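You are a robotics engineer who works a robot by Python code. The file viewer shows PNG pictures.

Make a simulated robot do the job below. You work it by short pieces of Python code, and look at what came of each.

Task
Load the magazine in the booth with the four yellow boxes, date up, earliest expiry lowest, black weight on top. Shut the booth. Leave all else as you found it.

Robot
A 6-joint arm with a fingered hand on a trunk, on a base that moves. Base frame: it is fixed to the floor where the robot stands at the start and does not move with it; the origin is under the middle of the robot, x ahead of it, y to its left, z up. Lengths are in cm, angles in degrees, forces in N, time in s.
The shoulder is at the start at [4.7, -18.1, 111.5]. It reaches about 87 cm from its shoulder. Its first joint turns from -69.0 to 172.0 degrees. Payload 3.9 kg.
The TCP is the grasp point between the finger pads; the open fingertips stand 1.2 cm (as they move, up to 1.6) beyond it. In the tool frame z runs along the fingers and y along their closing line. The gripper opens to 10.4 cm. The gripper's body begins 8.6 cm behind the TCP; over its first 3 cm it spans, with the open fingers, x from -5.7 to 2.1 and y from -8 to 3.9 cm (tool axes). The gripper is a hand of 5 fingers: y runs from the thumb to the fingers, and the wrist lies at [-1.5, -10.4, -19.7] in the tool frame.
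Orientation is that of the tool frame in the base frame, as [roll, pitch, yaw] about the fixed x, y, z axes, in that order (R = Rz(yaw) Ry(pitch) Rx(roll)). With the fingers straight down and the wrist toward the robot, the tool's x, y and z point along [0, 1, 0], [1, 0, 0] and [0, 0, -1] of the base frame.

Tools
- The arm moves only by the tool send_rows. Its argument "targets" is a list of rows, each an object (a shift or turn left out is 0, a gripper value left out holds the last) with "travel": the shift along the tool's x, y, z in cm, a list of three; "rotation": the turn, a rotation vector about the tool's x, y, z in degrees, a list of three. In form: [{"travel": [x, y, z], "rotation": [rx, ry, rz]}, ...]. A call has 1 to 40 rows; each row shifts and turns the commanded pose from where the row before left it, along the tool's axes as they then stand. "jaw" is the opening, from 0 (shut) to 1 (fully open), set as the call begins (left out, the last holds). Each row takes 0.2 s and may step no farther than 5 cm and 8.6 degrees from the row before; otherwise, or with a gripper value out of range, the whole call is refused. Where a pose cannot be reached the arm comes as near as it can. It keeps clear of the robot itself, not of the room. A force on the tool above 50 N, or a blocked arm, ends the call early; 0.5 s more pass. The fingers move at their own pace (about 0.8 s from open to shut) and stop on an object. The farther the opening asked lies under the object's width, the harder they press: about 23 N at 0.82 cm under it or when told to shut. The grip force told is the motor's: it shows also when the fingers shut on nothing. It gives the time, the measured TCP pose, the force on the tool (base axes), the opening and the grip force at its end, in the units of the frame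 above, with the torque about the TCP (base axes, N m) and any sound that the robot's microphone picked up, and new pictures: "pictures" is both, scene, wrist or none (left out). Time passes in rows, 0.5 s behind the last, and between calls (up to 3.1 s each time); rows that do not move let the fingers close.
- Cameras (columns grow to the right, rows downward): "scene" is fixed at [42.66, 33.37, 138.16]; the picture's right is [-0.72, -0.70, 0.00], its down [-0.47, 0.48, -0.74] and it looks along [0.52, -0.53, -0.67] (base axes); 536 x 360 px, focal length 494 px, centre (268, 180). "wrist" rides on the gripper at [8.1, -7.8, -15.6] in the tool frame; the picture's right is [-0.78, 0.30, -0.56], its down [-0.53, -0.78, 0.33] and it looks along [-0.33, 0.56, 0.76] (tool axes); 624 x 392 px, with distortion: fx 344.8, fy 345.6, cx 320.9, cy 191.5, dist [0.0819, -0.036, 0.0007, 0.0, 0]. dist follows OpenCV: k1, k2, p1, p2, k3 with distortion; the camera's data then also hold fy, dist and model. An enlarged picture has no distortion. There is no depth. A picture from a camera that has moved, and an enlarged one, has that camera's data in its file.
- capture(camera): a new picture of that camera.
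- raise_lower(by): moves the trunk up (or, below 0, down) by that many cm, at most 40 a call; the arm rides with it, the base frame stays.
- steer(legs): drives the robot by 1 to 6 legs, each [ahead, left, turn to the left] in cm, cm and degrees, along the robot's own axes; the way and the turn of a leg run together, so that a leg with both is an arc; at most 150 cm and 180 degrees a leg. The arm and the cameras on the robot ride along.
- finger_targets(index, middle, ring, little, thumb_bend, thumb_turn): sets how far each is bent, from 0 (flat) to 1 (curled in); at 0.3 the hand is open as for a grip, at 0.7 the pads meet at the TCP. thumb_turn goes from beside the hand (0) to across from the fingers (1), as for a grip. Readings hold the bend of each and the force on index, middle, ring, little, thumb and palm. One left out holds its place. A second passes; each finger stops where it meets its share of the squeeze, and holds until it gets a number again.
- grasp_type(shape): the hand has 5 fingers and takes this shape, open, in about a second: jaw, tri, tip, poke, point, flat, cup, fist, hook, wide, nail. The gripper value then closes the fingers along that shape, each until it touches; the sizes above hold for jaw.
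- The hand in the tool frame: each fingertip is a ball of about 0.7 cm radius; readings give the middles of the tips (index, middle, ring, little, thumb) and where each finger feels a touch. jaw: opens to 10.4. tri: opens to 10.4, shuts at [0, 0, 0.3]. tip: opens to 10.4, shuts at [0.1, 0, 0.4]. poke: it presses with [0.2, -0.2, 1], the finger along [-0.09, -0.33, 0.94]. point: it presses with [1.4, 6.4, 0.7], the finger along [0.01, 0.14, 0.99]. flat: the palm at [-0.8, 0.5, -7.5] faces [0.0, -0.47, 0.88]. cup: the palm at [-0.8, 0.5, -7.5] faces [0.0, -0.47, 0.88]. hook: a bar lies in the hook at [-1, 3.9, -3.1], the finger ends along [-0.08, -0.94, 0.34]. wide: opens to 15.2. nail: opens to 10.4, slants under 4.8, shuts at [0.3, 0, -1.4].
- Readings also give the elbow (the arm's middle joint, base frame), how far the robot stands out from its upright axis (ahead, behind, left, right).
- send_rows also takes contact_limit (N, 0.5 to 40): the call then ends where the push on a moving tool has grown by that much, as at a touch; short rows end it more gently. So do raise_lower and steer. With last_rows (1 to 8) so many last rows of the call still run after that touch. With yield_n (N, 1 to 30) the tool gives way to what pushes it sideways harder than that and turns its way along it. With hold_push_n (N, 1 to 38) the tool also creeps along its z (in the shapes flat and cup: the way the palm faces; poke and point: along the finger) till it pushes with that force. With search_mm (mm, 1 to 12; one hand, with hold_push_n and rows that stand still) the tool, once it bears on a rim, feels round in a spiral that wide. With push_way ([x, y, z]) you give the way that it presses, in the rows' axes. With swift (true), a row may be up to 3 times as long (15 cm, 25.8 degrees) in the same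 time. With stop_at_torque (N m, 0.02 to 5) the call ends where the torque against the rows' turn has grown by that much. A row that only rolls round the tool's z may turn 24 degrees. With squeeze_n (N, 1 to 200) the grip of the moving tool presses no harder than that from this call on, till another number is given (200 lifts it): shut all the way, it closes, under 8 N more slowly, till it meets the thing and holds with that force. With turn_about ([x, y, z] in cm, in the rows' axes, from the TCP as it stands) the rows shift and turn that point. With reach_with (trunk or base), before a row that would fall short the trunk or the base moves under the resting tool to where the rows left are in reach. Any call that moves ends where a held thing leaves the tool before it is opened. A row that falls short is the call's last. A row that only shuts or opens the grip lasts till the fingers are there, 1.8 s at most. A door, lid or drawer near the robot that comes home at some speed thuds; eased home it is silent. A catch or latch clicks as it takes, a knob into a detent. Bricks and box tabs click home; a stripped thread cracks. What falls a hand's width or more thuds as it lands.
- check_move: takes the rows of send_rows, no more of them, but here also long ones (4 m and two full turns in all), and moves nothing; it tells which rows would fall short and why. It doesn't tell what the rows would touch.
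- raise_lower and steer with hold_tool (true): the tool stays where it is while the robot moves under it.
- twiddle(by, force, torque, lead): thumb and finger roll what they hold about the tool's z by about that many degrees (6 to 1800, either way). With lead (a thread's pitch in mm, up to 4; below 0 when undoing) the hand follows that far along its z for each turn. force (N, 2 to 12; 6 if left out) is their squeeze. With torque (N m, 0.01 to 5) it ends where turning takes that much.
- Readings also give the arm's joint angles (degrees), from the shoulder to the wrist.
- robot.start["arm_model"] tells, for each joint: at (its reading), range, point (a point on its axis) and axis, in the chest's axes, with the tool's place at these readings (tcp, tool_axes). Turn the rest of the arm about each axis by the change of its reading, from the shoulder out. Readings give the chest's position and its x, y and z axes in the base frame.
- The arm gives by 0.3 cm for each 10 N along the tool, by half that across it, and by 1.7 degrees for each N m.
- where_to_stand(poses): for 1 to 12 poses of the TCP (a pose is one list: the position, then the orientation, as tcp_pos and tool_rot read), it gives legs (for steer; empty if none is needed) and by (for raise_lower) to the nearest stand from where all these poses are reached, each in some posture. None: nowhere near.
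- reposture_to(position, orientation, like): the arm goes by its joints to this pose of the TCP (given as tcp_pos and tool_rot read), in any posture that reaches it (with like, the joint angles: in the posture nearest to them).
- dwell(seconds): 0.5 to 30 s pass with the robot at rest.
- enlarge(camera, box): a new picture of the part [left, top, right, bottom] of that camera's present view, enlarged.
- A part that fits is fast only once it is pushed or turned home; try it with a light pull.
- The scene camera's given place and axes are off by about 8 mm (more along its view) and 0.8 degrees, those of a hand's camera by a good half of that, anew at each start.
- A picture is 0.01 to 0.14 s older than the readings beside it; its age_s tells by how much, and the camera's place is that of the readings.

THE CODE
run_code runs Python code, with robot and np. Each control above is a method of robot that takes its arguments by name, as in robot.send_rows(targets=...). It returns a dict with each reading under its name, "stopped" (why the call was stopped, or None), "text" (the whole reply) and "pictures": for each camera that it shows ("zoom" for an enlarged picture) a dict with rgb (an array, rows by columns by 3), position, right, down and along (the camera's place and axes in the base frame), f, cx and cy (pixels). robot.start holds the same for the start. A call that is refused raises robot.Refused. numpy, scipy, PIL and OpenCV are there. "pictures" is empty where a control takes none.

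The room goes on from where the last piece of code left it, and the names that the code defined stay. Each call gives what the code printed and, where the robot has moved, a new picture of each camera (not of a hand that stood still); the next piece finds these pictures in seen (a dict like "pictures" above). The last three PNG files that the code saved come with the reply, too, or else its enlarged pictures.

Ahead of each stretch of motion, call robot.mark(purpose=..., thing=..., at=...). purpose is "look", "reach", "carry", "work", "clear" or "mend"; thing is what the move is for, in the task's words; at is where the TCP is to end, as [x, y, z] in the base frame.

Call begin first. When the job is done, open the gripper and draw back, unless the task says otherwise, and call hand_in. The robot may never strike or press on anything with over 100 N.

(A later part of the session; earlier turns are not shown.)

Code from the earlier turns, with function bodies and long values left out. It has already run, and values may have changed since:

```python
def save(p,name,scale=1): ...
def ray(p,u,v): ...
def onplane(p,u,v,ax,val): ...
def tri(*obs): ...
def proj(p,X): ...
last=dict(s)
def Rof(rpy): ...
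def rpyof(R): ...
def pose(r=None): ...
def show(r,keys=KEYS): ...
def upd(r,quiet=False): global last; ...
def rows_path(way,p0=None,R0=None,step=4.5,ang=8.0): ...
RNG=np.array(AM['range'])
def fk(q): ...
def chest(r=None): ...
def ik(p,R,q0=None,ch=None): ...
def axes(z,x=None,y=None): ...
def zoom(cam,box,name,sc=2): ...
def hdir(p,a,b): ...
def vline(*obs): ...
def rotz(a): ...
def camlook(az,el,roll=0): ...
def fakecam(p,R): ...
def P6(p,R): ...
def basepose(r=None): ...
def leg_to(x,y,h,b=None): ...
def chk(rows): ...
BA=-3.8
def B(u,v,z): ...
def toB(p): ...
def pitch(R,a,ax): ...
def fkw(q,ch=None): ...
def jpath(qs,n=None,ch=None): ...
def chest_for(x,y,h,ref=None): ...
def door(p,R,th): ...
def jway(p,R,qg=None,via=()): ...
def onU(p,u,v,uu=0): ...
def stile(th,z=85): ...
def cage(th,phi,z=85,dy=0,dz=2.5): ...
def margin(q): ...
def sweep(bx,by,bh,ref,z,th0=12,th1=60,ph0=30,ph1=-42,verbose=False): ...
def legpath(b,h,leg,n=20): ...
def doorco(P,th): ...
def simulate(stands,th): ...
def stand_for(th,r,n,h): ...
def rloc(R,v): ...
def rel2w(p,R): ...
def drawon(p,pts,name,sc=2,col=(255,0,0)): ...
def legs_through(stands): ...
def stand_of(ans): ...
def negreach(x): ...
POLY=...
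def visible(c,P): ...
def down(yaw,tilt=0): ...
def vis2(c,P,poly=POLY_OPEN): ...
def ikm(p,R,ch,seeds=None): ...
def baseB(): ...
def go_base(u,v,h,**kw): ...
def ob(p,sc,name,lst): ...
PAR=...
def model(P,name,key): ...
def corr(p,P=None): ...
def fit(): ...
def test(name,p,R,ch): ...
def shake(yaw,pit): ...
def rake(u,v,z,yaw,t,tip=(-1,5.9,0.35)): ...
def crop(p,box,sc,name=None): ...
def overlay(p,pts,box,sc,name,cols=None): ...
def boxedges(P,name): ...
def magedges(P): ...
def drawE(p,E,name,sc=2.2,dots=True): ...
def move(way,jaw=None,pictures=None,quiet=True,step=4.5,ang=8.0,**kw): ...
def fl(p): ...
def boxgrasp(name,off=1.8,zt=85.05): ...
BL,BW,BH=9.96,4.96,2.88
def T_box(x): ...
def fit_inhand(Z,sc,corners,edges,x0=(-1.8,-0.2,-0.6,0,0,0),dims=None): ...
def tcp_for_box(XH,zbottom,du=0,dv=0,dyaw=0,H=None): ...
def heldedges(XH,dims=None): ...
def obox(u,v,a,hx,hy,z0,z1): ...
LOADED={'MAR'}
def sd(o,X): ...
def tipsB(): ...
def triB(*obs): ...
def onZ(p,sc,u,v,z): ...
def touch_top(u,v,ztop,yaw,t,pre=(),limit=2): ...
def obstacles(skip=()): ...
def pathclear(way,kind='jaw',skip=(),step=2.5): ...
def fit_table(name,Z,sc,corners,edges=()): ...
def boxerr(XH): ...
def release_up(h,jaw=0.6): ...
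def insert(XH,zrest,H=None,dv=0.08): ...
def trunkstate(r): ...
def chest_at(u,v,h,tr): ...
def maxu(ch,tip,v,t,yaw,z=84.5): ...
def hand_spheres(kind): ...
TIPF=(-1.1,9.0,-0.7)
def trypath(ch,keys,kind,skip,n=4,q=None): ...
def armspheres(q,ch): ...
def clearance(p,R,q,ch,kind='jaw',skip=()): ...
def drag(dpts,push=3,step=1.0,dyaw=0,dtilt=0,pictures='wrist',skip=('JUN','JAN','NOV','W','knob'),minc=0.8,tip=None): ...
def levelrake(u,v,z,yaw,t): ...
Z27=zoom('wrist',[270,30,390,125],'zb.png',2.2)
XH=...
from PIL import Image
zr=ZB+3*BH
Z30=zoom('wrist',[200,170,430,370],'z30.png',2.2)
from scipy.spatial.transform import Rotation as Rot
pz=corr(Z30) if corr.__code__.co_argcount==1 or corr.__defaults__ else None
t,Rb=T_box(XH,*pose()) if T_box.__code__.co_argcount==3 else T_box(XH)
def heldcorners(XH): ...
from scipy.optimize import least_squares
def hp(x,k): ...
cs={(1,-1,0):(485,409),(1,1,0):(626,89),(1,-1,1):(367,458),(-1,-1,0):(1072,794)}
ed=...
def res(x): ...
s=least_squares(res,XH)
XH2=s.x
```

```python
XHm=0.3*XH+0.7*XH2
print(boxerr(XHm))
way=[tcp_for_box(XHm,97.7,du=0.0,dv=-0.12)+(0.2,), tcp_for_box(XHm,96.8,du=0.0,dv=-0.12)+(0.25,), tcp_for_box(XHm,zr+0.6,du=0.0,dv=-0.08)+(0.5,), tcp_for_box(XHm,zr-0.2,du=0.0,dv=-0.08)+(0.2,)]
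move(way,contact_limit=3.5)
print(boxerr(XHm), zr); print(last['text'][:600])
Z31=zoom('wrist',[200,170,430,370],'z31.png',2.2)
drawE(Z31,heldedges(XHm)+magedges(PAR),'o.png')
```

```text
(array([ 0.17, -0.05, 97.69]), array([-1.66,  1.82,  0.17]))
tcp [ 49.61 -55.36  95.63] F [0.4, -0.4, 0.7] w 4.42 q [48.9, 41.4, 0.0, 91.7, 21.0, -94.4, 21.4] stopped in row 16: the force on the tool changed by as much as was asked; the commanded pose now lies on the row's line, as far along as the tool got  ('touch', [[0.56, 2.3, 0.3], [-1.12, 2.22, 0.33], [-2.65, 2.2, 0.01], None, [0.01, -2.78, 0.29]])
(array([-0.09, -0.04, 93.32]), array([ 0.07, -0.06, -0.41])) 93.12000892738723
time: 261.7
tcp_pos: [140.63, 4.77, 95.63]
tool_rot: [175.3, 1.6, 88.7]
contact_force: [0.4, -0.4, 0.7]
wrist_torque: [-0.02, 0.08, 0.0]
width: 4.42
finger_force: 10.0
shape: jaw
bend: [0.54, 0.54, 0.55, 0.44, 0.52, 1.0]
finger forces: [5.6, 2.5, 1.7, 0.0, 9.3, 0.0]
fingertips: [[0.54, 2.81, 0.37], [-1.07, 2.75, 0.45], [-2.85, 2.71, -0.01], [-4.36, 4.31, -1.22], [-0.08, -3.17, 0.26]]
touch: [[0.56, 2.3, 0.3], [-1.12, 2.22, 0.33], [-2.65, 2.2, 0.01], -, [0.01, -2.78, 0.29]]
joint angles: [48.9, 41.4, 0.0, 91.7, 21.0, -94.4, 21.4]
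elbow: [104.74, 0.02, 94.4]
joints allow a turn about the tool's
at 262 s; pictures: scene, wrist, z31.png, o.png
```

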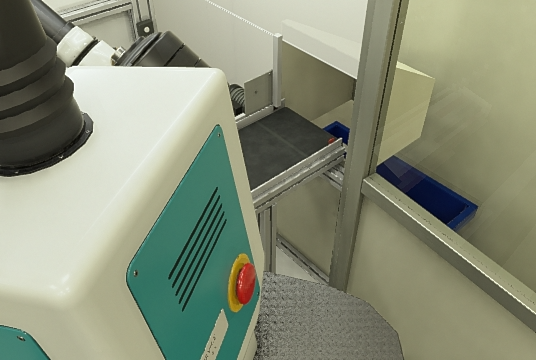

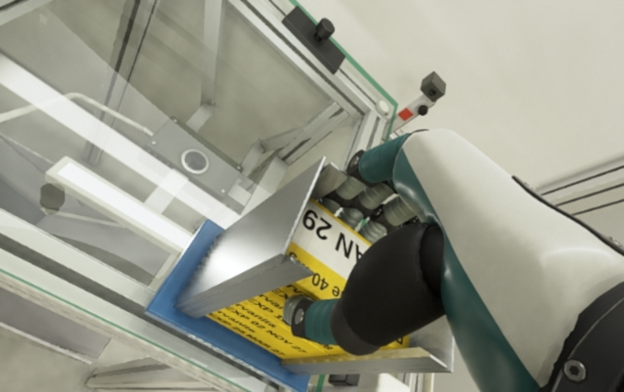

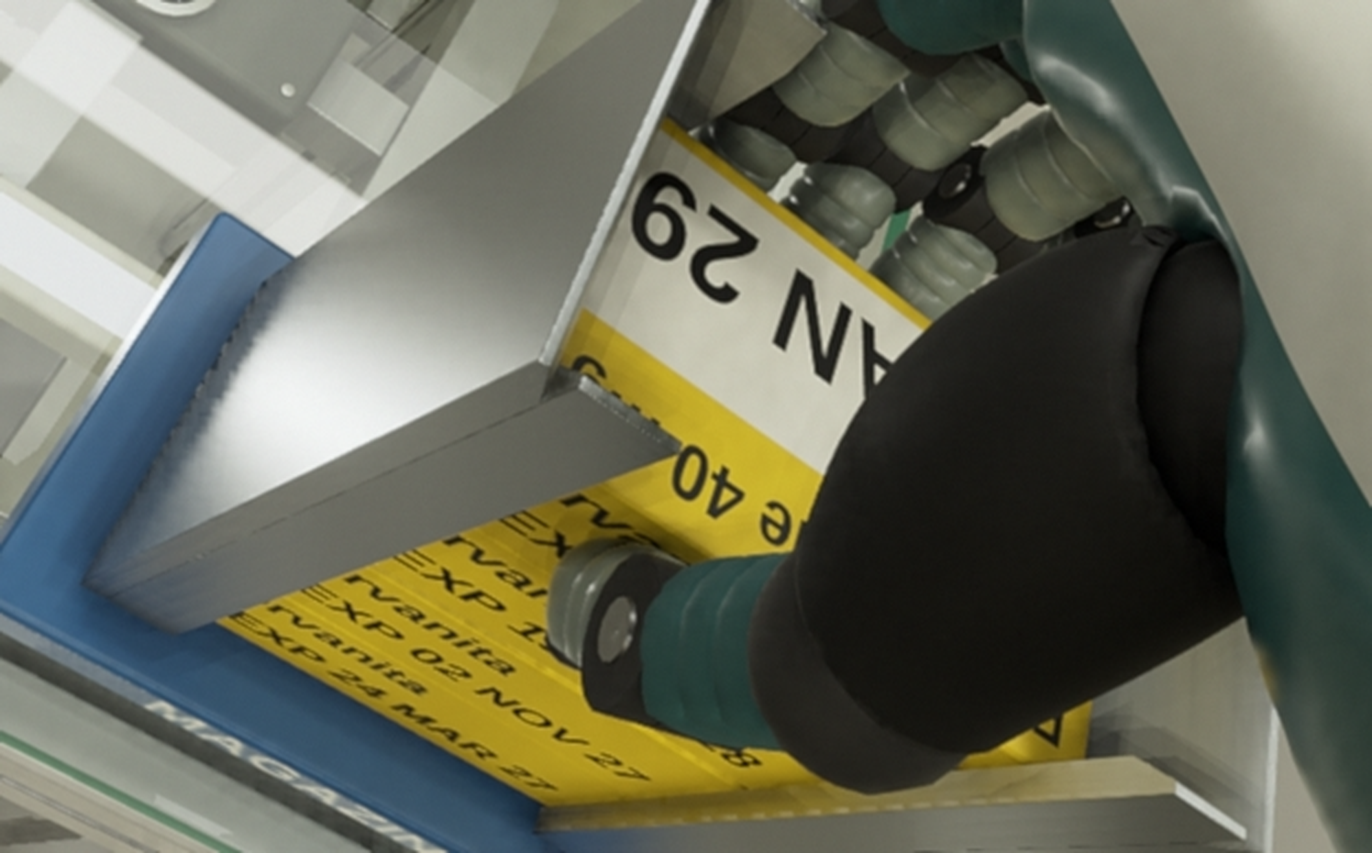

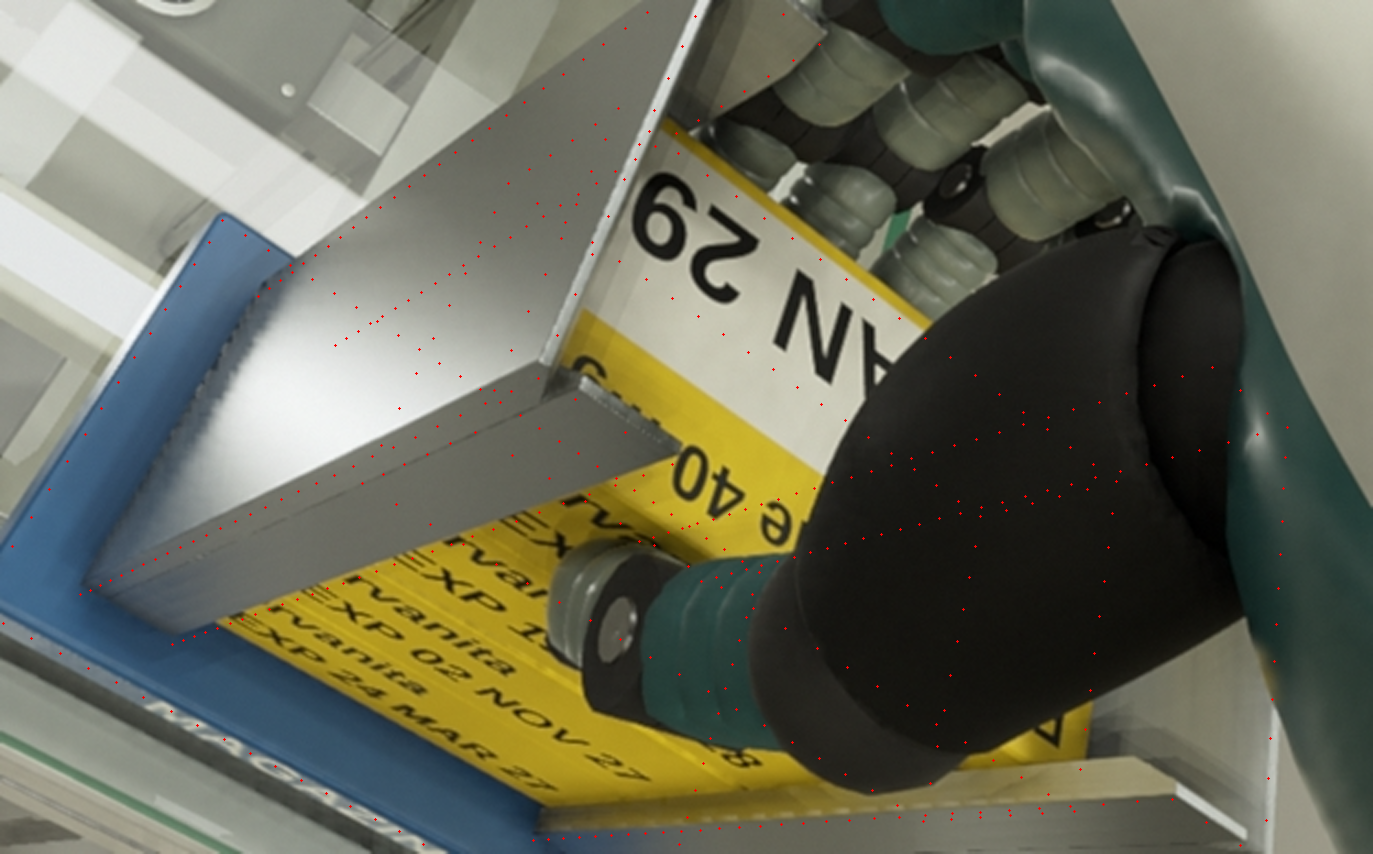

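```python
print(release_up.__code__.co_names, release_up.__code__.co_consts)
p,R=pose()
robot.mark(purpose='clear',thing='yellow box 07 JAN 29',at=[float(p[0]),float(p[1]),102.0])
release_up(102)
print(last['text'][:700])
Z32=zoom('wrist',[150,120,450,390],'z32.png',2.2)
```

```text
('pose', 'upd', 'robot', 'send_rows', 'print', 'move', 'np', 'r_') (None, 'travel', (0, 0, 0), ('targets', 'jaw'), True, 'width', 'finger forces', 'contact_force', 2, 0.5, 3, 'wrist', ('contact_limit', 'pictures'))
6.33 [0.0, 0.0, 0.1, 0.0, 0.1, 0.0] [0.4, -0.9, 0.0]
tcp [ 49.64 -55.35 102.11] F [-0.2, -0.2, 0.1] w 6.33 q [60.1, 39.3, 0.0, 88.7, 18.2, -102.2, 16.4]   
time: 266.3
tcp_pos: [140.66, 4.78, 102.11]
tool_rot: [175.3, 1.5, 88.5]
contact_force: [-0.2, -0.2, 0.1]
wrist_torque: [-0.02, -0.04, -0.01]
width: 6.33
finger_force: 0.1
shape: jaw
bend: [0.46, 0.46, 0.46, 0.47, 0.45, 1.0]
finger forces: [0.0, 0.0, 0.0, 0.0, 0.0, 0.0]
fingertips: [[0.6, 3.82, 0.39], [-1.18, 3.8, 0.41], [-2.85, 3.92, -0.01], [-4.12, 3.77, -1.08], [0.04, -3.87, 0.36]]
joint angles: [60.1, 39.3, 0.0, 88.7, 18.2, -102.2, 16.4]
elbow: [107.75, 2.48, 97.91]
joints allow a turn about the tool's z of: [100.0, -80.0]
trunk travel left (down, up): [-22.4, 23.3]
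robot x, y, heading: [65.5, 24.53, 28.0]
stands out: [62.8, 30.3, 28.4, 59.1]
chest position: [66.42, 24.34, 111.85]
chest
at 266 s; pictures: scene, wrist, z32.png
```

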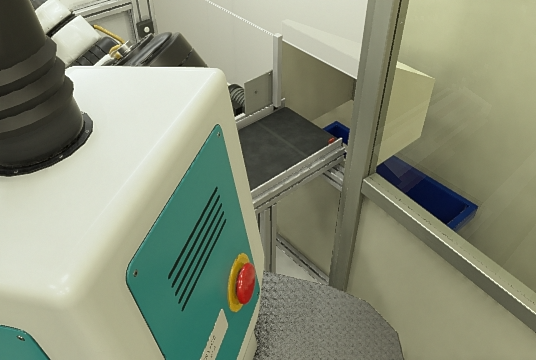

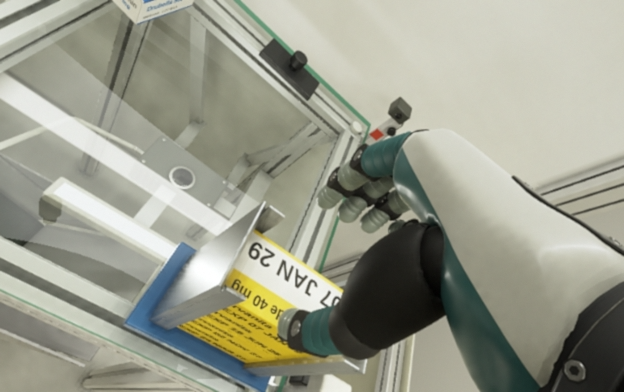

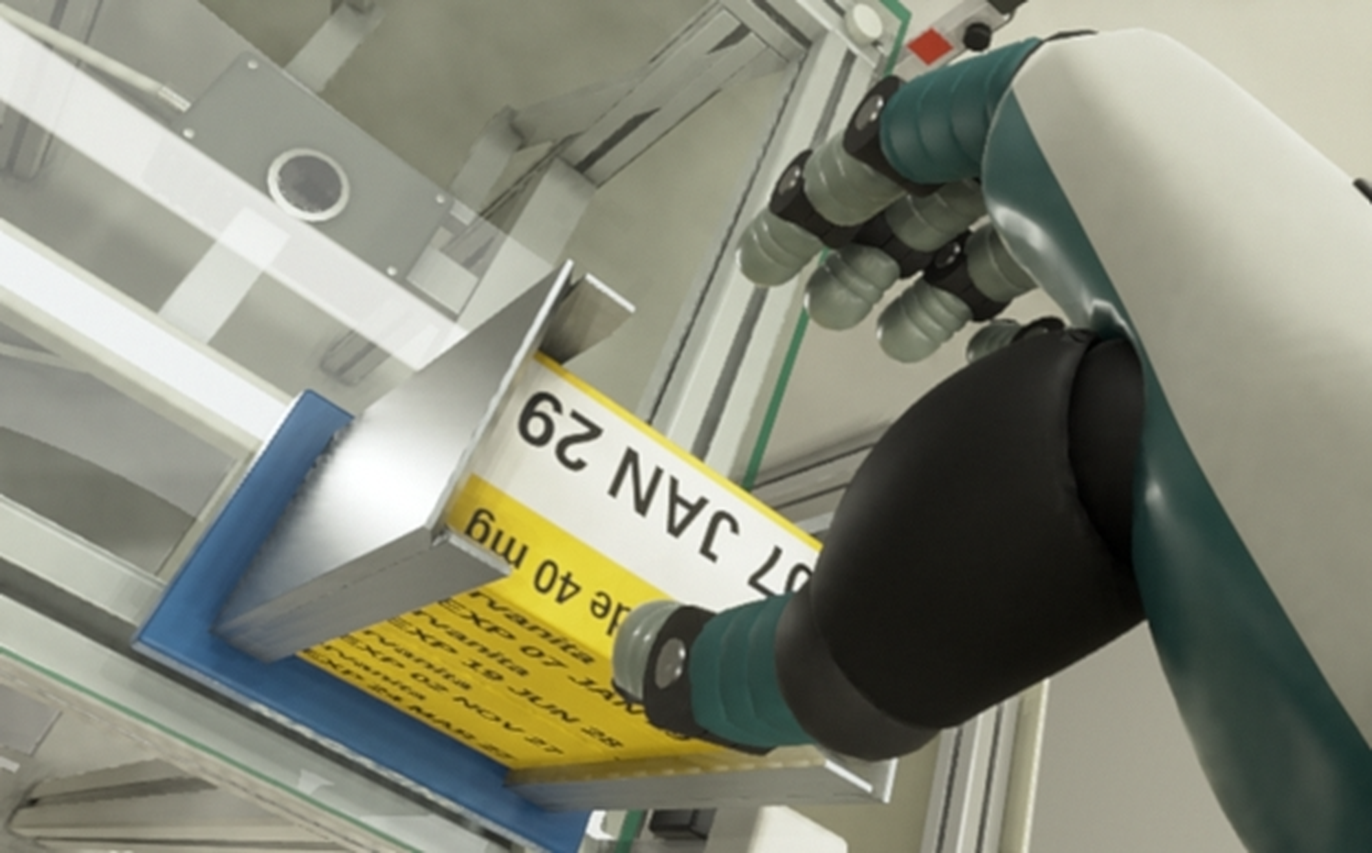

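```python
ims=[]
for n in ['W0','W1','W2','W3','W4','W5','W6','W7','W8','W9','W10','W11']:
    w=globals()[n]
    try:
        a=w['rgb'] if 'rgb' in w else w['pictures']['wrist']['rgb']
        ims.append(np.asarray(a))
    except Exception as e: print(n,e)
def sheet(ims,name):
    rows=[np.hstack(ims[i:i+2]) for i in range(0,len(ims)-1,2)]
    Image.fromarray(np.vstack(rows)).save(name)
sheet(ims[:6],'a.png'); sheet(ims[6:12],'b.png')
Image.fromarray(np.asarray(Z27['rgb'])).resize((1373,862)).save('c.png')
print(POLY)
```

```text
[[440. 125.]
 [400. 135.]
 [345. 170.]
 [298. 232.]
 [292. 275.]
 [335. 318.]
 [440. 320.]
 [470. 392.]
 [624. 392.]
 [624. 235.]
 [515. 172.]]
at 266 s; pictures: a.png, b.png, c.png
```

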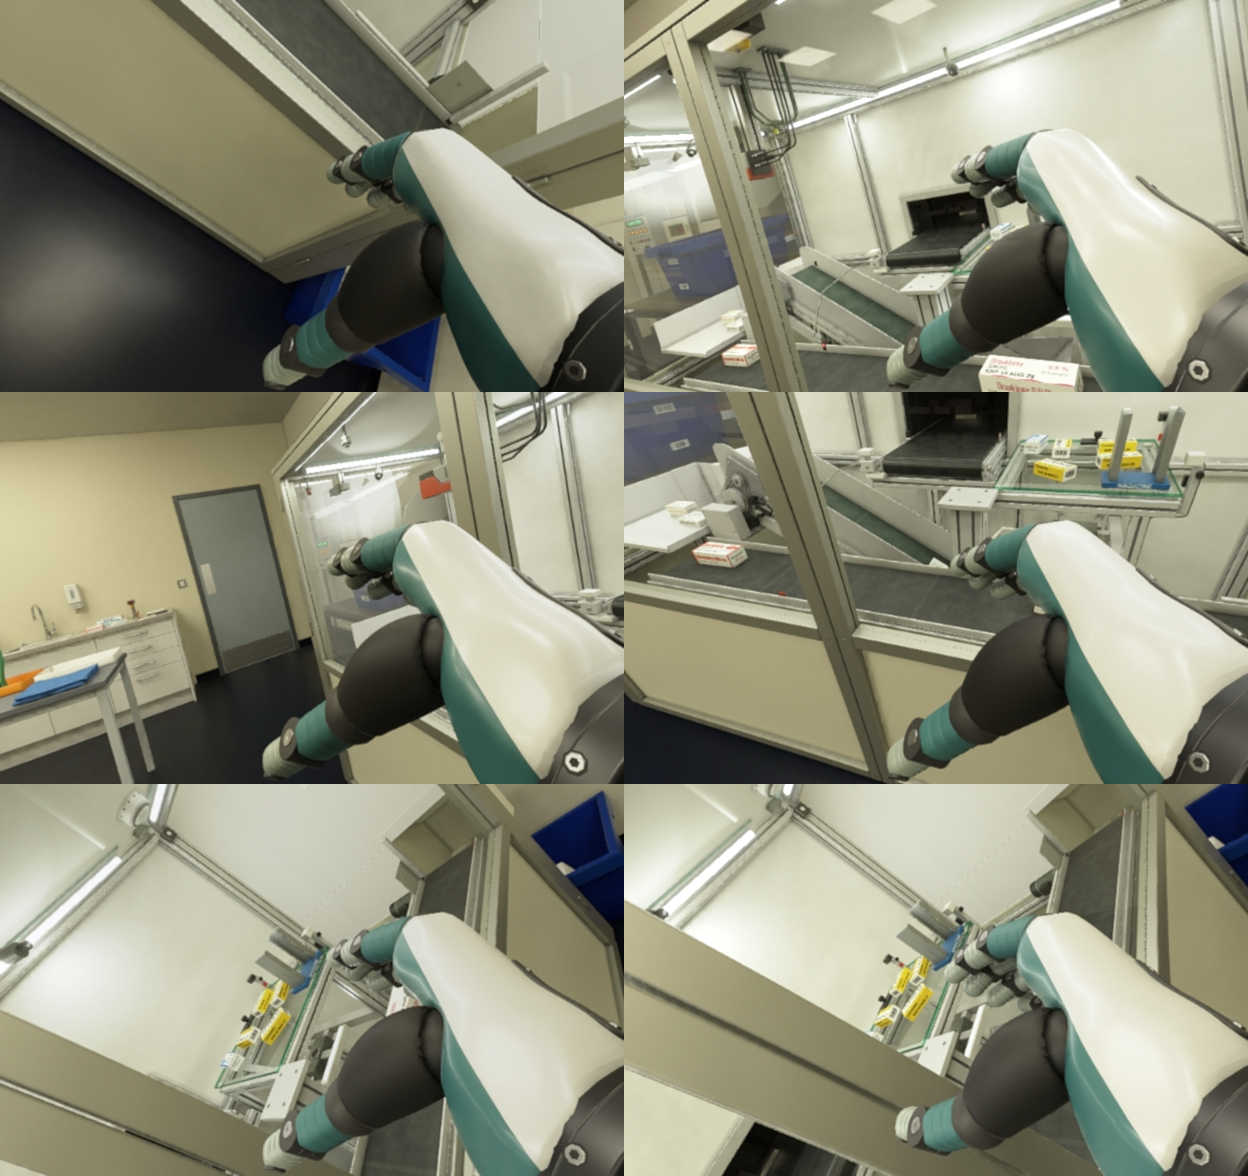

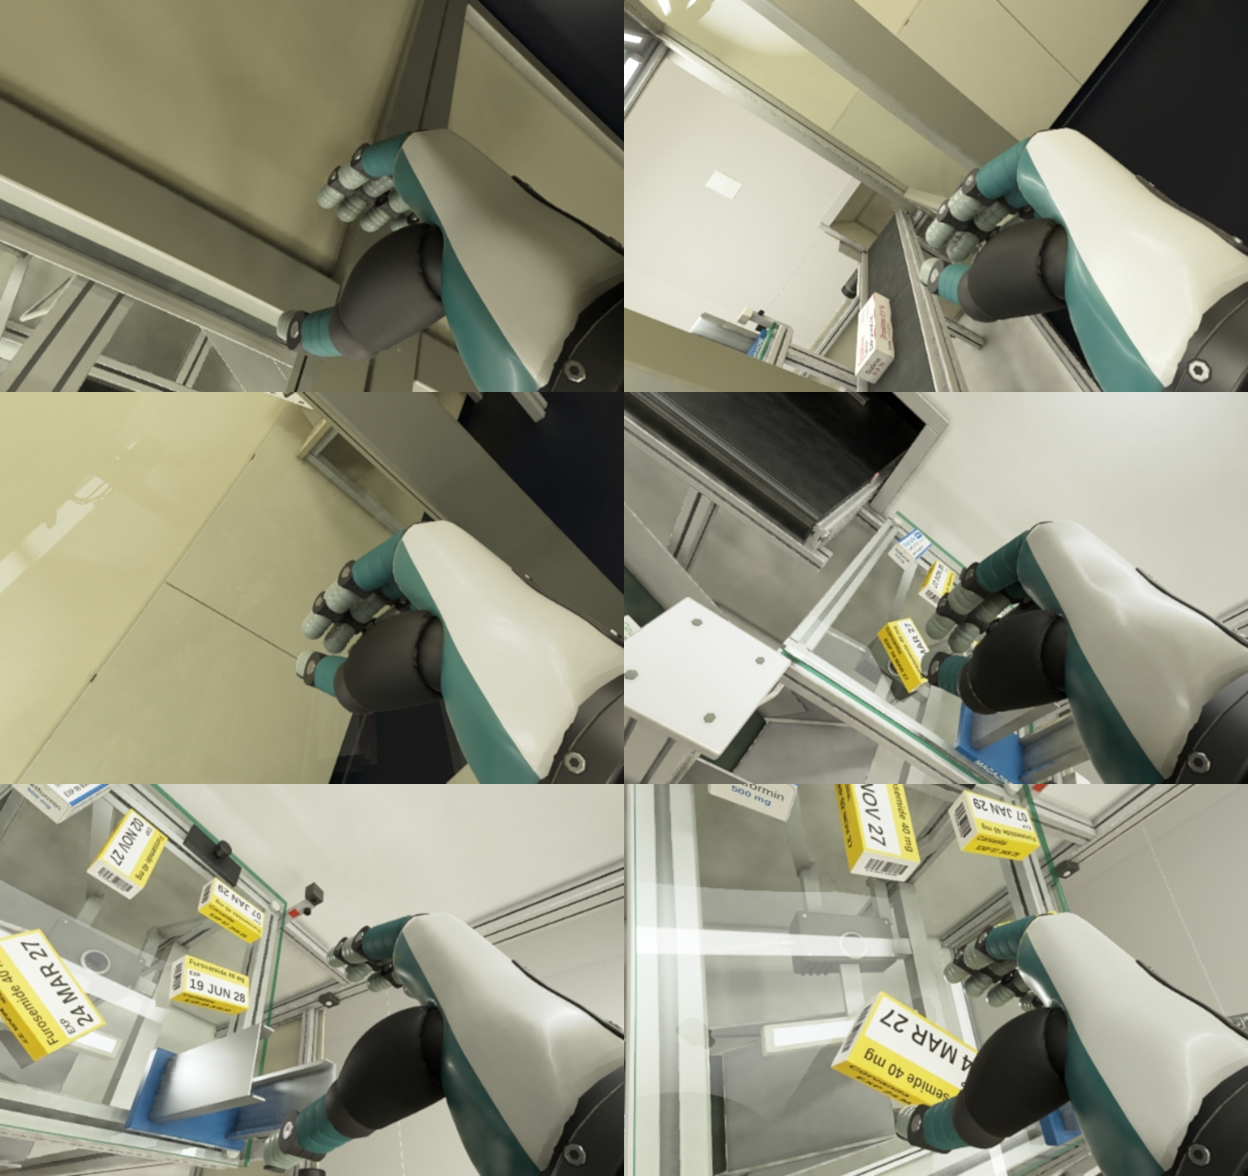

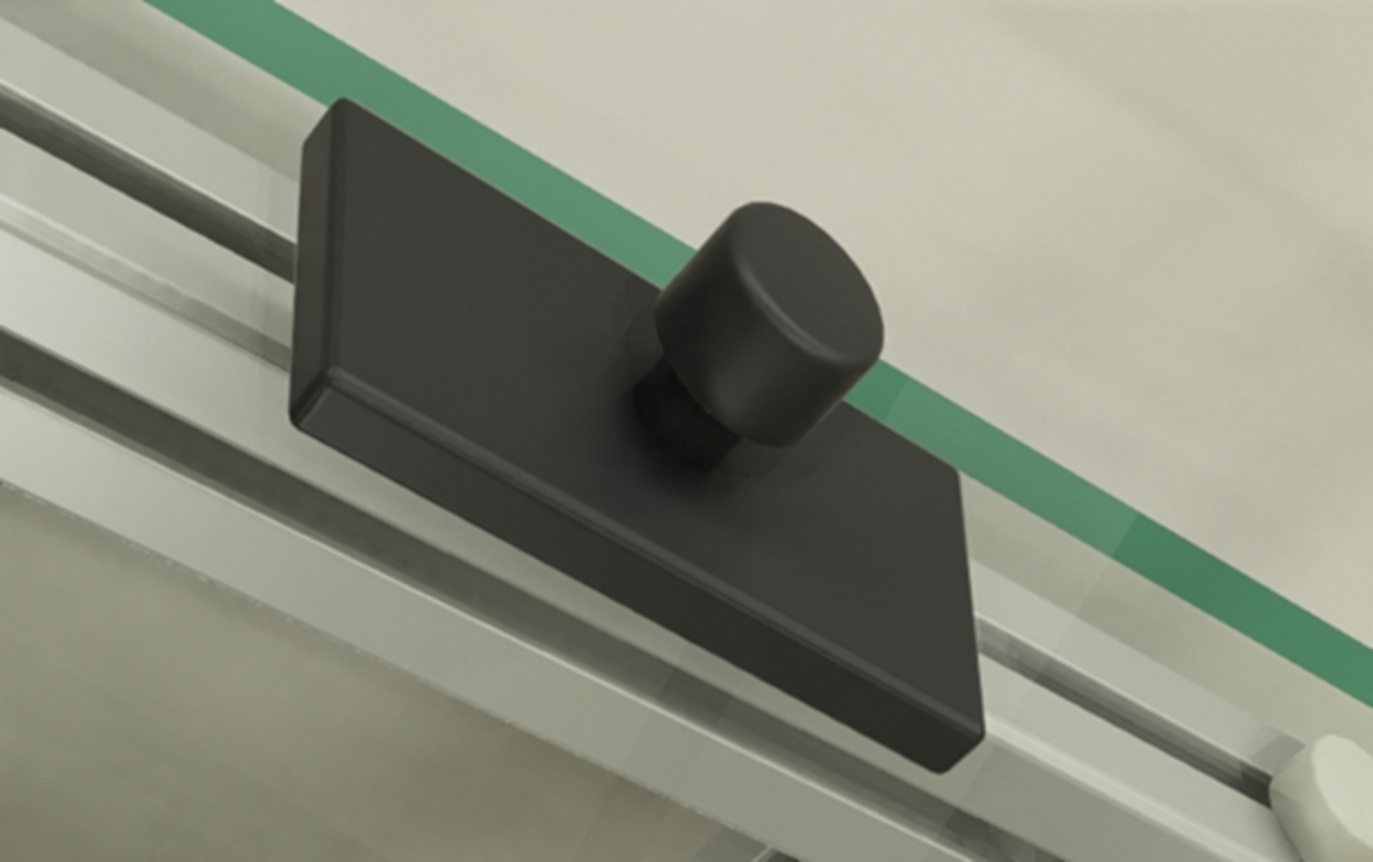

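```python
pz27=corr(Z27)
def wp(x,k,dims=(9.82,4.7,0.78)):
    a=np.radians(x[2]); e1=np.array([np.cos(a),np.sin(a)]); e2=np.array([-np.sin(a),np.cos(a)])
    uv=x[:2]+e1*k[0]*dims[0]/2+e2*k[1]*dims[1]/2
    return B(uv[0],uv[1],PAR['zg']+k[2]*dims[2])
c27={(-1,1,1):(343,95),(-1,-1,1):(329,372),(-1,-1,0):(291,422),(1,-1,1):(986,730),(1,-1,0):(941,776),(1,1,1):(959,467)}
def res(x):
    o=[]
    for k,uv in c27.items(): o+=list(np.ravel(proj(pz27,wp(x[:3],k,x[3:6])))*2.2-np.array(uv))
    o+=list(np.ravel(proj(pz27,B(x[0],x[1],PAR['zg']+x[6])))*2.2-np.array((808,282)))
    return np.array(o)
s=least_squares(res,[86.9,-50.2,-92.3,9.8,4.7,0.75,3.25]);print(s.x.round(2),s.fun.round(1)); WX=s.x.copy()
def rpy(R): return [float(x) for x in Rot.from_matrix(R).as_euler('xyz',degrees=True)]
for t in (0,20,35,50):
    P_=B(86.9,-50.2,85.4); R_=down(BA-5,t)
    try:
        r=robot.where_to_stand(poses=[[float(x) for x in P_]+rpy(R_)]); print(t,r['text'][:300])
    except Exception as e: print(t,e)
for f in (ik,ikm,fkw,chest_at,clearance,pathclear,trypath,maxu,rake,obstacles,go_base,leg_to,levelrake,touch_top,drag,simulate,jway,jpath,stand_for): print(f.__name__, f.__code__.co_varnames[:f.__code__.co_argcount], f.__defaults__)
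print(RNG)
```

```text
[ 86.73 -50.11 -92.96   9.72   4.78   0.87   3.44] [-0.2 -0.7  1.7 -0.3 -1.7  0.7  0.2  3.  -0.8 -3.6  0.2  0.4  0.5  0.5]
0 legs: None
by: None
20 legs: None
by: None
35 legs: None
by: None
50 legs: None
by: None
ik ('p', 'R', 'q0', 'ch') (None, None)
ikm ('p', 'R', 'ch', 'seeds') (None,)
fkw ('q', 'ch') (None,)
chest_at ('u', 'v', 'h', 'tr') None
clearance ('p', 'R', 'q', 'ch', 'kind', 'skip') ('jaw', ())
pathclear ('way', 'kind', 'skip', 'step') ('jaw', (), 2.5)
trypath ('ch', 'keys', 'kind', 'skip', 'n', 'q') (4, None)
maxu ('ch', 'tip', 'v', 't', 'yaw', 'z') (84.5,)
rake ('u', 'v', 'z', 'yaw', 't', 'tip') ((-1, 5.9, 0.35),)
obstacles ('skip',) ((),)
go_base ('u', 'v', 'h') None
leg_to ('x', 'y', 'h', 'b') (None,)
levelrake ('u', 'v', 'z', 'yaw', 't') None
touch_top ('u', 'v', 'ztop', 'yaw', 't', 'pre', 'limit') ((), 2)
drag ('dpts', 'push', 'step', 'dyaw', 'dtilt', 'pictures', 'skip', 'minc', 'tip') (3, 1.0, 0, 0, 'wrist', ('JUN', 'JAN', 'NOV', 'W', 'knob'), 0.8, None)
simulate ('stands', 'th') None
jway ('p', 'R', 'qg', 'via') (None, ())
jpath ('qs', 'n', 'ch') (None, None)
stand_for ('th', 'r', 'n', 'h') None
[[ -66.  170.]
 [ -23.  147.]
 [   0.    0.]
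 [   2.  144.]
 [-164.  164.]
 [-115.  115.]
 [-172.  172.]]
at 266 s; pictures: scene, wrist
```

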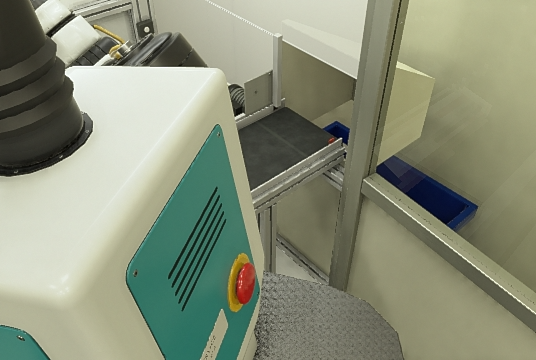

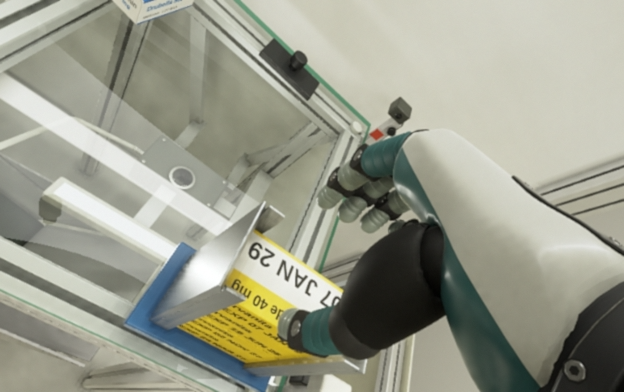

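```python
ch=chest_at(-25.4,-41,57,-16.5); print(ch)
print(fkw(np.array([50,40,0,20,0,-20,0.]),ch))
print(obstacles())
for h in (45,52,57,62,70):
    o=[]
    for tr in (-12,-16.5,-19,-22):
        ch=chest_at(-25.4,-41,h,tr)
        o.append([maxu(ch,np.array(TIPF),-47.5,t,-7) for t in (22,28,34)])
    print(h,o)
```

```text
(array([71.42, 30.5 , 93.26]), array([[ 0.55, -0.8 ,  0.24],
       [ 0.73,  0.6 ,  0.32],
       [-0.4 ,  0.  ,  0.92]]))
(array([154.6 ,  14.79,  39.66]), array([[-0.44,  0.86,  0.25],
       [ 0.69,  0.51, -0.52],
       [-0.58, -0.06, -0.81]]), array([[ 82.3 ,  26.67,  91.85],
       [ 87.89,  22.49,  91.85],
       [ 95.03,  21.38,  85.05],
       [113.3 ,  20.92,  70.5 ],
       [120.86,  20.15,  63.78],
       [141.29,  18.78,  57.2 ],
       [145.25,  18.16,  53.44]]))
{'shelf': (array([ 67.8 , -45.8 ,  79.48]), array([[1., 0., 0.],
       [0., 1., 0.],
       [0., 0., 1.]]), array([24.2 , 22.  ,  3.48])), 'mag': (array([ 49.51, -57.56,  90.88]), array([[-0.01,  1.  ,  0.  ],
       [-1.  , -0.01, -0.  ],
       [-0.  ,  0.  ,  1.  ]]), array([5.6 , 3.1 , 7.92])), 'magbase': (array([ 49.51, -57.56,  83.72]), array([[-0.01,  1.  ,  0.  ],
       [-1.  , -0.01, -0.  ],
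       [-0.  ,  0.  ,  1.  ]]), array([6.95, 3.95, 0.76])), 'plate': (array([ 38.5 , -20.  ,  71.35]), array([[1., 0., 0.],
       [0., 1., 0.],
       [0., 0., 1.]]), array([ 5.7 ,  6.  , 11.35])), 'sensor': (array([ 45., -71.,  84.]), array([[1., 0., 0.],
       [0., 1., 0.],
       [0., 0., 1.]]), array([3., 3., 8.])), 'conv': (array([ 20. , -30. ,  58.5]), array([[1., 0., 0.],
       [0., 1., 0.],
       [0., 0., 1.]]), array([14. , 80. ,  3.5])), 'saline': (array([ 25.3, -50.5,  64. ]), array([[ 1.  ,  0.03,  0.  ],
       [-0.03,  1.  , -0.  ],
       [-0.  ,  0.  ,  1.  ]]), array([ 3.6, 11. ,  3. ])), 'met': (array([ 77.7 , -31.5 ,  85.15]), array([[ 0.98,  0.21,  0.  ],
       [-0.21,  0.98, -0.  ],
       [-0.  ,  0.  ,  1.  ]]), array([4.3 , 2.4 , 2.25])), 'ldoor': (array([ 2., 50., 75.]), array([[1., 0., 0.],
       [0., 1., 0.],
       [0., 0., 1.]]), array([ 2., 50., 75.])), 'W': (array([ 86.92, -50.2 ,  83.36]), array([[-0.04,  1.  ,  0.  ],
       [-1.  , -0.04, -0.  ],
       [-0.  ,  0.  ,  1.  ]]), array([4.9, 2.4, 0.4])), 'knob': (array([ 86.92, -50.2 ,  84.61]), array([[1., 0., 0.],
       [0., 1., 0.],
       [0., 0., 1.]]), array([1.1 , 1.1 , 1.65])), 'conv2': (array([90., -3., 84.]), array([[1., 0., 0.],
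       [0., 1., 0.],
       [0., 0., 1.]]), array([20., 19.,  8.])), 'rail': (array([  8., -30.,  60.]), array([[1., 0., 0.],
       [0., 1., 0.],
       [0., 0., 1.]]), array([ 2., 80.,  5.])), 'rail2': (array([ 33.  , -30.  ,  60.25]), array([[1., 0., 0.],
       [0., 1., 0.],
       [0., 0., 1.]]), array([ 2.  , 80.  ,  5.25]))}
45 [[(82.484375, array([ 96.59,  37.83,   0.  ,  10.38, -15.27, -34.85,  26.74])), (83.1953125, array([ 92.8 ,  37.8 ,   0.  ,  10.01, -21.49, -26.62,  34.81])), (83.46875, array([ 88.79,  38.14,   0.  ,   8.62, -35.13, -18.14,  50.58]))], [(84.0703125, array([107.62,  39.28,   0.  ,  11.71, -14.01, -40.19,  20.82])), (85.0546875, array([104.56,  39.32,   0.  ,  10.46, -18.06, -31.29,  26.43])), (85.6015625, array([100.56,  39.51,   0.  ,   9.87, -25.53, -22.82,  36.08]))], [(84.78125, array([114.38,  39.97,   0.  ,  12.16, -14.04, -43.15,  17.9 ])), (85.9296875, array([112.36,  40.04,   0.  ,   9.32, -17.85, -33.34,  22.76])), (86.640625, array([108.86,  40.26,   0.  ,   8.13, -23.91, -24.4 ,  30.78]))], [(85.4921875, array([125.66,  40.51,   0.  ,   8.28, -16.8 , -44.5 ,  15.3 ])), (86.8046875, array([122.1 ,  40.79,   0.  ,   8.06, -18.28, -35.99,  18.81])), (87.6796875, array([117.26,  41.12,   0.  ,   9.42, -20.65, -28.3 ,  24.01]))]]
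52 [[(83.1953125, array([ 95.44,  46.89,   0.  ,   9.81, -10.5 , -34.05,  23.69])), (83.90625, array([ 90.58,  46.76,   0.  ,  10.29, -14.9 , -26.1 ,  31.18])), (84.1796875, array([ 86.05,  46.81,   0.  ,   8.8 , -27.15, -17.23,  46.4 ]))], [(84.5078125, array([108.43,  48.49,   0.  ,   9.68, -11.3 , -38.75,  17.75])), (85.4921875, array([103.5 ,  48.57,   0.  ,  10.46, -12.83, -30.81,  22.63])), (86.0390625, array([ 97.85,  48.68,   0.  ,  11.42, -17.41, -22.93,  31.08]))], [(85.0546875, array([116.35,  49.2 ,   0.  ,   9.43, -12.58, -41.4 ,  14.8 ])), (86.203125, array([112.13,  49.37,   0.  ,   9.28, -13.59, -32.89,  18.75])), (86.9140625, array([107.76,  49.52,   0.  ,   8.64, -17.41, -24.08,  25.63]))], [(85.4921875, array([126.58,  49.84,   0.  ,   8.94, -14.9 , -44.63,  11.54])), (86.8046875, array([120.44,  50.31,   0.  ,  11.51, -13.  , -37.54,  14.12])), (87.734375, array([117.71,  50.5 ,   0.  ,   8.88, -16.09, -27.58,  19.19]))]]
57 [[(83.46875, array([ 92.8 ,  53.49,   0.  ,  11.08,  -5.53, -34.41,  21.42])), (84.1796875, array([ 86.53,  53.32,   0.  ,  12.56,  -8.06, -26.88,  28.55])), (84.453125, array([ 81.67,  53.08,   0.  ,  10.94, -18.49, -17.75,  42.46]))], [(84.5625, array([107.06,  55.21,   0.  ,  10.73,  -7.71, -39.1 ,  15.28])), (85.546875, array([100.62,  55.35,   0.  ,  12.46,  -7.28, -31.58,  19.87])), (86.09375, array([ 93.69,  55.44,   0.  ,  13.98,  -9.9 , -23.87,  27.86]))], [(84.9453125, array([114.57,  56.03,   0.  ,  11.91,  -8.83, -42.58,  12.15])), (86.09375, array([108.56,  56.32,   0.  ,  13.11,  -7.57, -34.74,  15.71])), (86.859375, array([105.64,  56.24,   0.  ,  10.07, -11.46, -24.53,  21.8 ]))], [(85.21875, array([127.57,  56.46,   0.  ,   9.47, -13.81, -44.81,   8.8 ])), (86.53125, array([119.37,  57.17,   0.  ,  13.25,  -9.4 ,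 -38.35,  11.16])), (87.4609375, array([113.63,  57.56,   0.  ,  13.65,  -8.77, -29.96,  15.26]))]]
62 [[(83.5234375, array([ 85.38,  60.53,   0.  ,  15.85,   2.85, -36.55,  20.3 ])), (84.2890625, array([ 83.26,  59.76,   0.  ,  12.08,  -2.02, -26.19,  26.43])), (84.5625, array([ 76.76,  59.33,   0.  ,  11.44, -10.49, -17.37,  40.05]))], [(78, None), (85.3828125, array([ 94.21,  62.53,   0.  ,  16.31,   0.65, -33.28,  18.28])), (85.984375, array([ 89.38,  62.2 ,   0.  ,  14.58,  -2.84, -23.74,  25.64]))], [(78, None), (85.8203125, array([108.49,  63.  ,   0.  ,  11.96,  -4.56, -33.99,  13.  ])), (86.5859375, array([101.94,  63.11,   0.  ,  11.89,  -4.47, -25.26,  18.58]))], [(78, None), (86.0390625, array([119.16,  63.96,   0.  ,  13.71,  -6.58, -38.56,   8.36])), (87.0234375, array([114.85,  64.19,   0.  ,  11.69,  -6.24, -28.82,  11.86]))]]
70 [[(78, None), (78, None), (78, None)], [(78, None), (78, None), (78, None)], [(78, None), (78, None), (78, None)], [(78, None), (78, None), (78, None)]]
at 266 s; pictures: none, as the robot has not moved
```

```python
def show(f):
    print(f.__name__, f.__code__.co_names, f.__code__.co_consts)
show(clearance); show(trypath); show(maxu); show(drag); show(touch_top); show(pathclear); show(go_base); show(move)
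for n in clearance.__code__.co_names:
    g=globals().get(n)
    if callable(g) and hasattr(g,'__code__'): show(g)
print(LOADED)
```

```text
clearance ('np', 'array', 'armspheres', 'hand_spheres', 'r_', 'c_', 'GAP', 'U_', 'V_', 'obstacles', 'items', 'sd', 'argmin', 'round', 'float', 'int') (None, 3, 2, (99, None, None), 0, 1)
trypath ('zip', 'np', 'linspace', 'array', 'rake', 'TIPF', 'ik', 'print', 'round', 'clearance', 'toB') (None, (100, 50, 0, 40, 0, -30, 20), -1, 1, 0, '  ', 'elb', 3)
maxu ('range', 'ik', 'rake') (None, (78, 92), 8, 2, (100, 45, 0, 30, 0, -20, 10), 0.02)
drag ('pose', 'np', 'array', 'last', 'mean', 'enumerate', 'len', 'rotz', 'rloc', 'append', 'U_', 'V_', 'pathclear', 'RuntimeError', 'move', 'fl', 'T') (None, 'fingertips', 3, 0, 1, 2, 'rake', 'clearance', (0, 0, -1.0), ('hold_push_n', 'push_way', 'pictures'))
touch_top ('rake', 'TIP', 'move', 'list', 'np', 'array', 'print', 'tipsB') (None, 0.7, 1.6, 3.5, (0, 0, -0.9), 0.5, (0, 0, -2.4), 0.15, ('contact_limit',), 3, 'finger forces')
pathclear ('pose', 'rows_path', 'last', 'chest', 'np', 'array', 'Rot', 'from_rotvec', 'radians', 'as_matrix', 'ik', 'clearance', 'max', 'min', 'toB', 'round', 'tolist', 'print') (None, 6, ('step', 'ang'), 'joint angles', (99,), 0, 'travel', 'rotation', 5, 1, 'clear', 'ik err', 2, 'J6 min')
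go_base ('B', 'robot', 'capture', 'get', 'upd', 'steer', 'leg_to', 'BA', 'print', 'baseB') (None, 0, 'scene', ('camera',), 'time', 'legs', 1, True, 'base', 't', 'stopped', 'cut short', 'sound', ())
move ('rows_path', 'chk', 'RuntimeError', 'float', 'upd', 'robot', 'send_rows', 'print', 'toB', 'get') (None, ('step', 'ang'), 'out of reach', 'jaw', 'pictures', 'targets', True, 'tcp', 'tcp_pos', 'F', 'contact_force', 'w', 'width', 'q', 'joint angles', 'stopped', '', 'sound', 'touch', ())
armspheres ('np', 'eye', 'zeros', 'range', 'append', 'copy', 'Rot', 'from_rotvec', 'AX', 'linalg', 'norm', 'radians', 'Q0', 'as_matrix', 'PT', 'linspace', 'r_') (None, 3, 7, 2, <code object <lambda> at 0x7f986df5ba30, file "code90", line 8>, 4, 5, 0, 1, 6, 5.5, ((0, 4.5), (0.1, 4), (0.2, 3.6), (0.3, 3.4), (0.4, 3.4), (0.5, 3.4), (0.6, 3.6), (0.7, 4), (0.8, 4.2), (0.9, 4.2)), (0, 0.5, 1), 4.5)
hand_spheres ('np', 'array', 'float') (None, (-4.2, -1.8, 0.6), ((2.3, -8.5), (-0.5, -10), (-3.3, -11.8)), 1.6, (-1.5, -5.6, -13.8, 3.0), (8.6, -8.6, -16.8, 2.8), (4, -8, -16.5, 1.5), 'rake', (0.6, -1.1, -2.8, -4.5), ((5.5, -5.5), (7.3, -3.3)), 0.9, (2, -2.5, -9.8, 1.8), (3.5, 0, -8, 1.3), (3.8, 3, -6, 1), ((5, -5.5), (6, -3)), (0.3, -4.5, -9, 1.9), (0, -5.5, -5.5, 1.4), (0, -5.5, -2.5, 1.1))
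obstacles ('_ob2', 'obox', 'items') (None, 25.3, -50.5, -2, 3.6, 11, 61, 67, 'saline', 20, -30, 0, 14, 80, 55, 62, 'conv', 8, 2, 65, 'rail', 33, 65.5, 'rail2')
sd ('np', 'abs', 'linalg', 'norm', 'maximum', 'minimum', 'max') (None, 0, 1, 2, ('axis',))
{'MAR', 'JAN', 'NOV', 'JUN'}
at 266 s; pictures: none, as the robot has not moved
```

```python
TF=np.array(TIPF,float)
for vb,h in ((-41,52),(-41,57),(-38,52),(-44,57),(-44,62)):
  for tr in (-16.5,-18,-19.5):
    ch=chest_at(-25.4,vb,h,tr); o=[]
    for t in (22,25,28,31):
        u,q=maxu(ch,TF,-47.4,t,-7,84.55)
        if q is None: o.append(None); continue
        p_,R_=rake(u-0.15,-47.4,84.55,-7,t,TF)
        q2=ik(p_,R_,q,ch)[0]
        c=clearance(p_,R_,q2,ch,'rake',('W','knob'))
        S=armspheres(q2,ch); S=np.array(S)
        o.append((t,round(u,1),c))
    print(vb,h,tr,o)
print(S)
```

```text
-41 52 -16.5 [(22, 84.5, (2.5, 'shelf', 32)), (25, 85.1, (2.3, 'shelf', 32)), (28, 85.5, (1.7, 'shelf', 11)), (31, 85.8, (0.4, 'shelf', 11))]
-41 52 -18 [(22, 84.8, (2.5, 'shelf', 32)), (25, 85.4, (2.3, 'shelf', 10)), (28, 85.9, (2.2, 'shelf', 32)), (31, 86.3, (0.2, 'shelf', 11))]
-41 52 -19.5 [(22, 85.1, (2.5, 'shelf', 32)), (25, 85.8, (1.7, 'shelf', 10)), (28, 86.3, (2.2, 'shelf', 32)), (31, 86.8, (1.2, 'shelf', 16))]
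-41 57 -16.5 [(22, 84.6, (2.5, 'shelf', 32)), (25, 85.1, (2.3, 'shelf', 32)), (28, 85.5, (1.6, 'shelf', 11)), (31, 85.9, (0.3, 'shelf', 11))]
-41 57 -18 [(22, 84.8, (2.5, 'shelf', 32)), (25, 85.4, (2.1, 'shelf', 10)), (28, 85.9, (2.2, 'shelf', 32)), (31, 86.3, (1.2, 'shelf', 16))]
-41 57 -19.5 [(22, 85.0, (2.5, 'shelf', 32)), (25, 85.7, (1.7, 'shelf', 10)), (28, 86.2, (2.2, 'shelf', 32)), (31, 86.6, (-0.4, 'shelf', 10))]
-38 52 -16.5 [(22, 84.4, (2.5, 'shelf', 32)), (25, 84.9, (2.3, 'shelf', 32)), (28, 85.4, (1.8, 'shelf', 11)), (31, 85.7, (0.5, 'shelf', 11))]
-38 52 -18 [(22, 84.7, (2.5, 'shelf', 32)), (25, 85.3, (2.3, 'shelf', 10)), (28, 85.8, (1.2, 'shelf', 10)), (31, 86.2, (1.5, 'shelf', 16))]
-38 52 -19.5 [(22, 84.9, (2.5, 'shelf', 32)), (25, 85.6, (2.3, 'shelf', 32)), (28, 86.1, (2.2, 'shelf', 32)), (31, 86.6, (1.7, 'shelf', 39))]
-44 57 -16.5 [(22, 84.6, (2.5, 'shelf', 32)), (25, 85.2, (2.3, 'shelf', 32)), (28, 85.6, (1.5, 'shelf', 11)), (31, 85.9, (0.2, 'shelf', 11))]
-44 57 -18 [(22, 84.9, (2.5, 'shelf', 32)), (25, 85.5, (2.1, 'shelf', 10)), (28, 86.0, (1.1, 'shelf', 10)), (31, 86.4, (-0.0, 'shelf', 11))]
-44 57 -19.5 [(22, 85.2, (2.5, 'shelf', 32)), (25, 85.8, (1.6, 'shelf', 10)), (28, 86.3, (0.5, 'shelf', 10)), (31, 86.8, (-0.5, 'shelf', 10))]
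-44 62 -16.5 [(22, 84.5, (2.5, 'shelf', 32)), (25, 85.1, (2.3, 'shelf', 32)), (28, 85.5, (2.2, 'shelf', 32)), (31, 85.9, (0.2, 'shelf', 11))]
-44 62 -18 [(22, 84.7, (2.5, 'shelf', 32)), (25, 85.3, (2.0, 'shelf', 10)), (28, 85.8, (1.0, 'shelf', 10)), (31, 86.2, (-0.2, 'shelf', 11))]
-44 62 -19.5 [(22, 84.9, (2.5, 'shelf', 32)), (25, 85.5, (2.3, 'shelf', 32)), (28, 86.1, (2.2, 'shelf', 32)), (31, 86.5, (1.3, 'shelf', 16))]
[[ 88.6   22.74  87.96   5.5 ]
 [ 95.22  22.52  88.53   5.5 ]
 [101.84  22.31  89.11   5.5 ]
 [108.45  22.1   89.68   5.5 ]
 [115.07  21.88  90.25   5.5 ]
 [121.69  21.67  90.83   5.5 ]
 [121.78  21.65  87.84   4.5 ]
 [124.81  21.55  87.94   4.  ]
 [127.83  21.45  88.03   3.6 ]
 [130.86  21.35  88.12   3.4 ]
 [133.89  21.25  88.22   3.4 ]
 [136.92  21.15  88.31   3.4 ]
 [139.94  21.05  88.41   3.6 ]
 [142.97  20.95  88.5    4.  ]
 [146.    20.85  88.59   4.2 ]
 [149.03  20.76  88.69   4.2 ]
 [152.05  20.66  88.78   4.5 ]
 [151.93  17.75  89.81   4.5 ]
 [151.8   14.85  90.85   4.5 ]]
at 266 s; pictures: none, as the robot has not moved
```

```python
ZS=zoom('scene',[230,170,470,360],'zs.png',2.4)
ims=[]
for n in ['S0','S1','S2','S3','S10']:
    w=globals()[n]
    a=w['rgb'] if 'rgb' in w else w['pictures']['scene']['rgb']
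    ims.append(np.asarray(a))
ims.append(np.asarray(seen['scene']['rgb']))
sheet(ims,'a.png')
```

```text
at 266 s; pictures: zs.png, a.png
```

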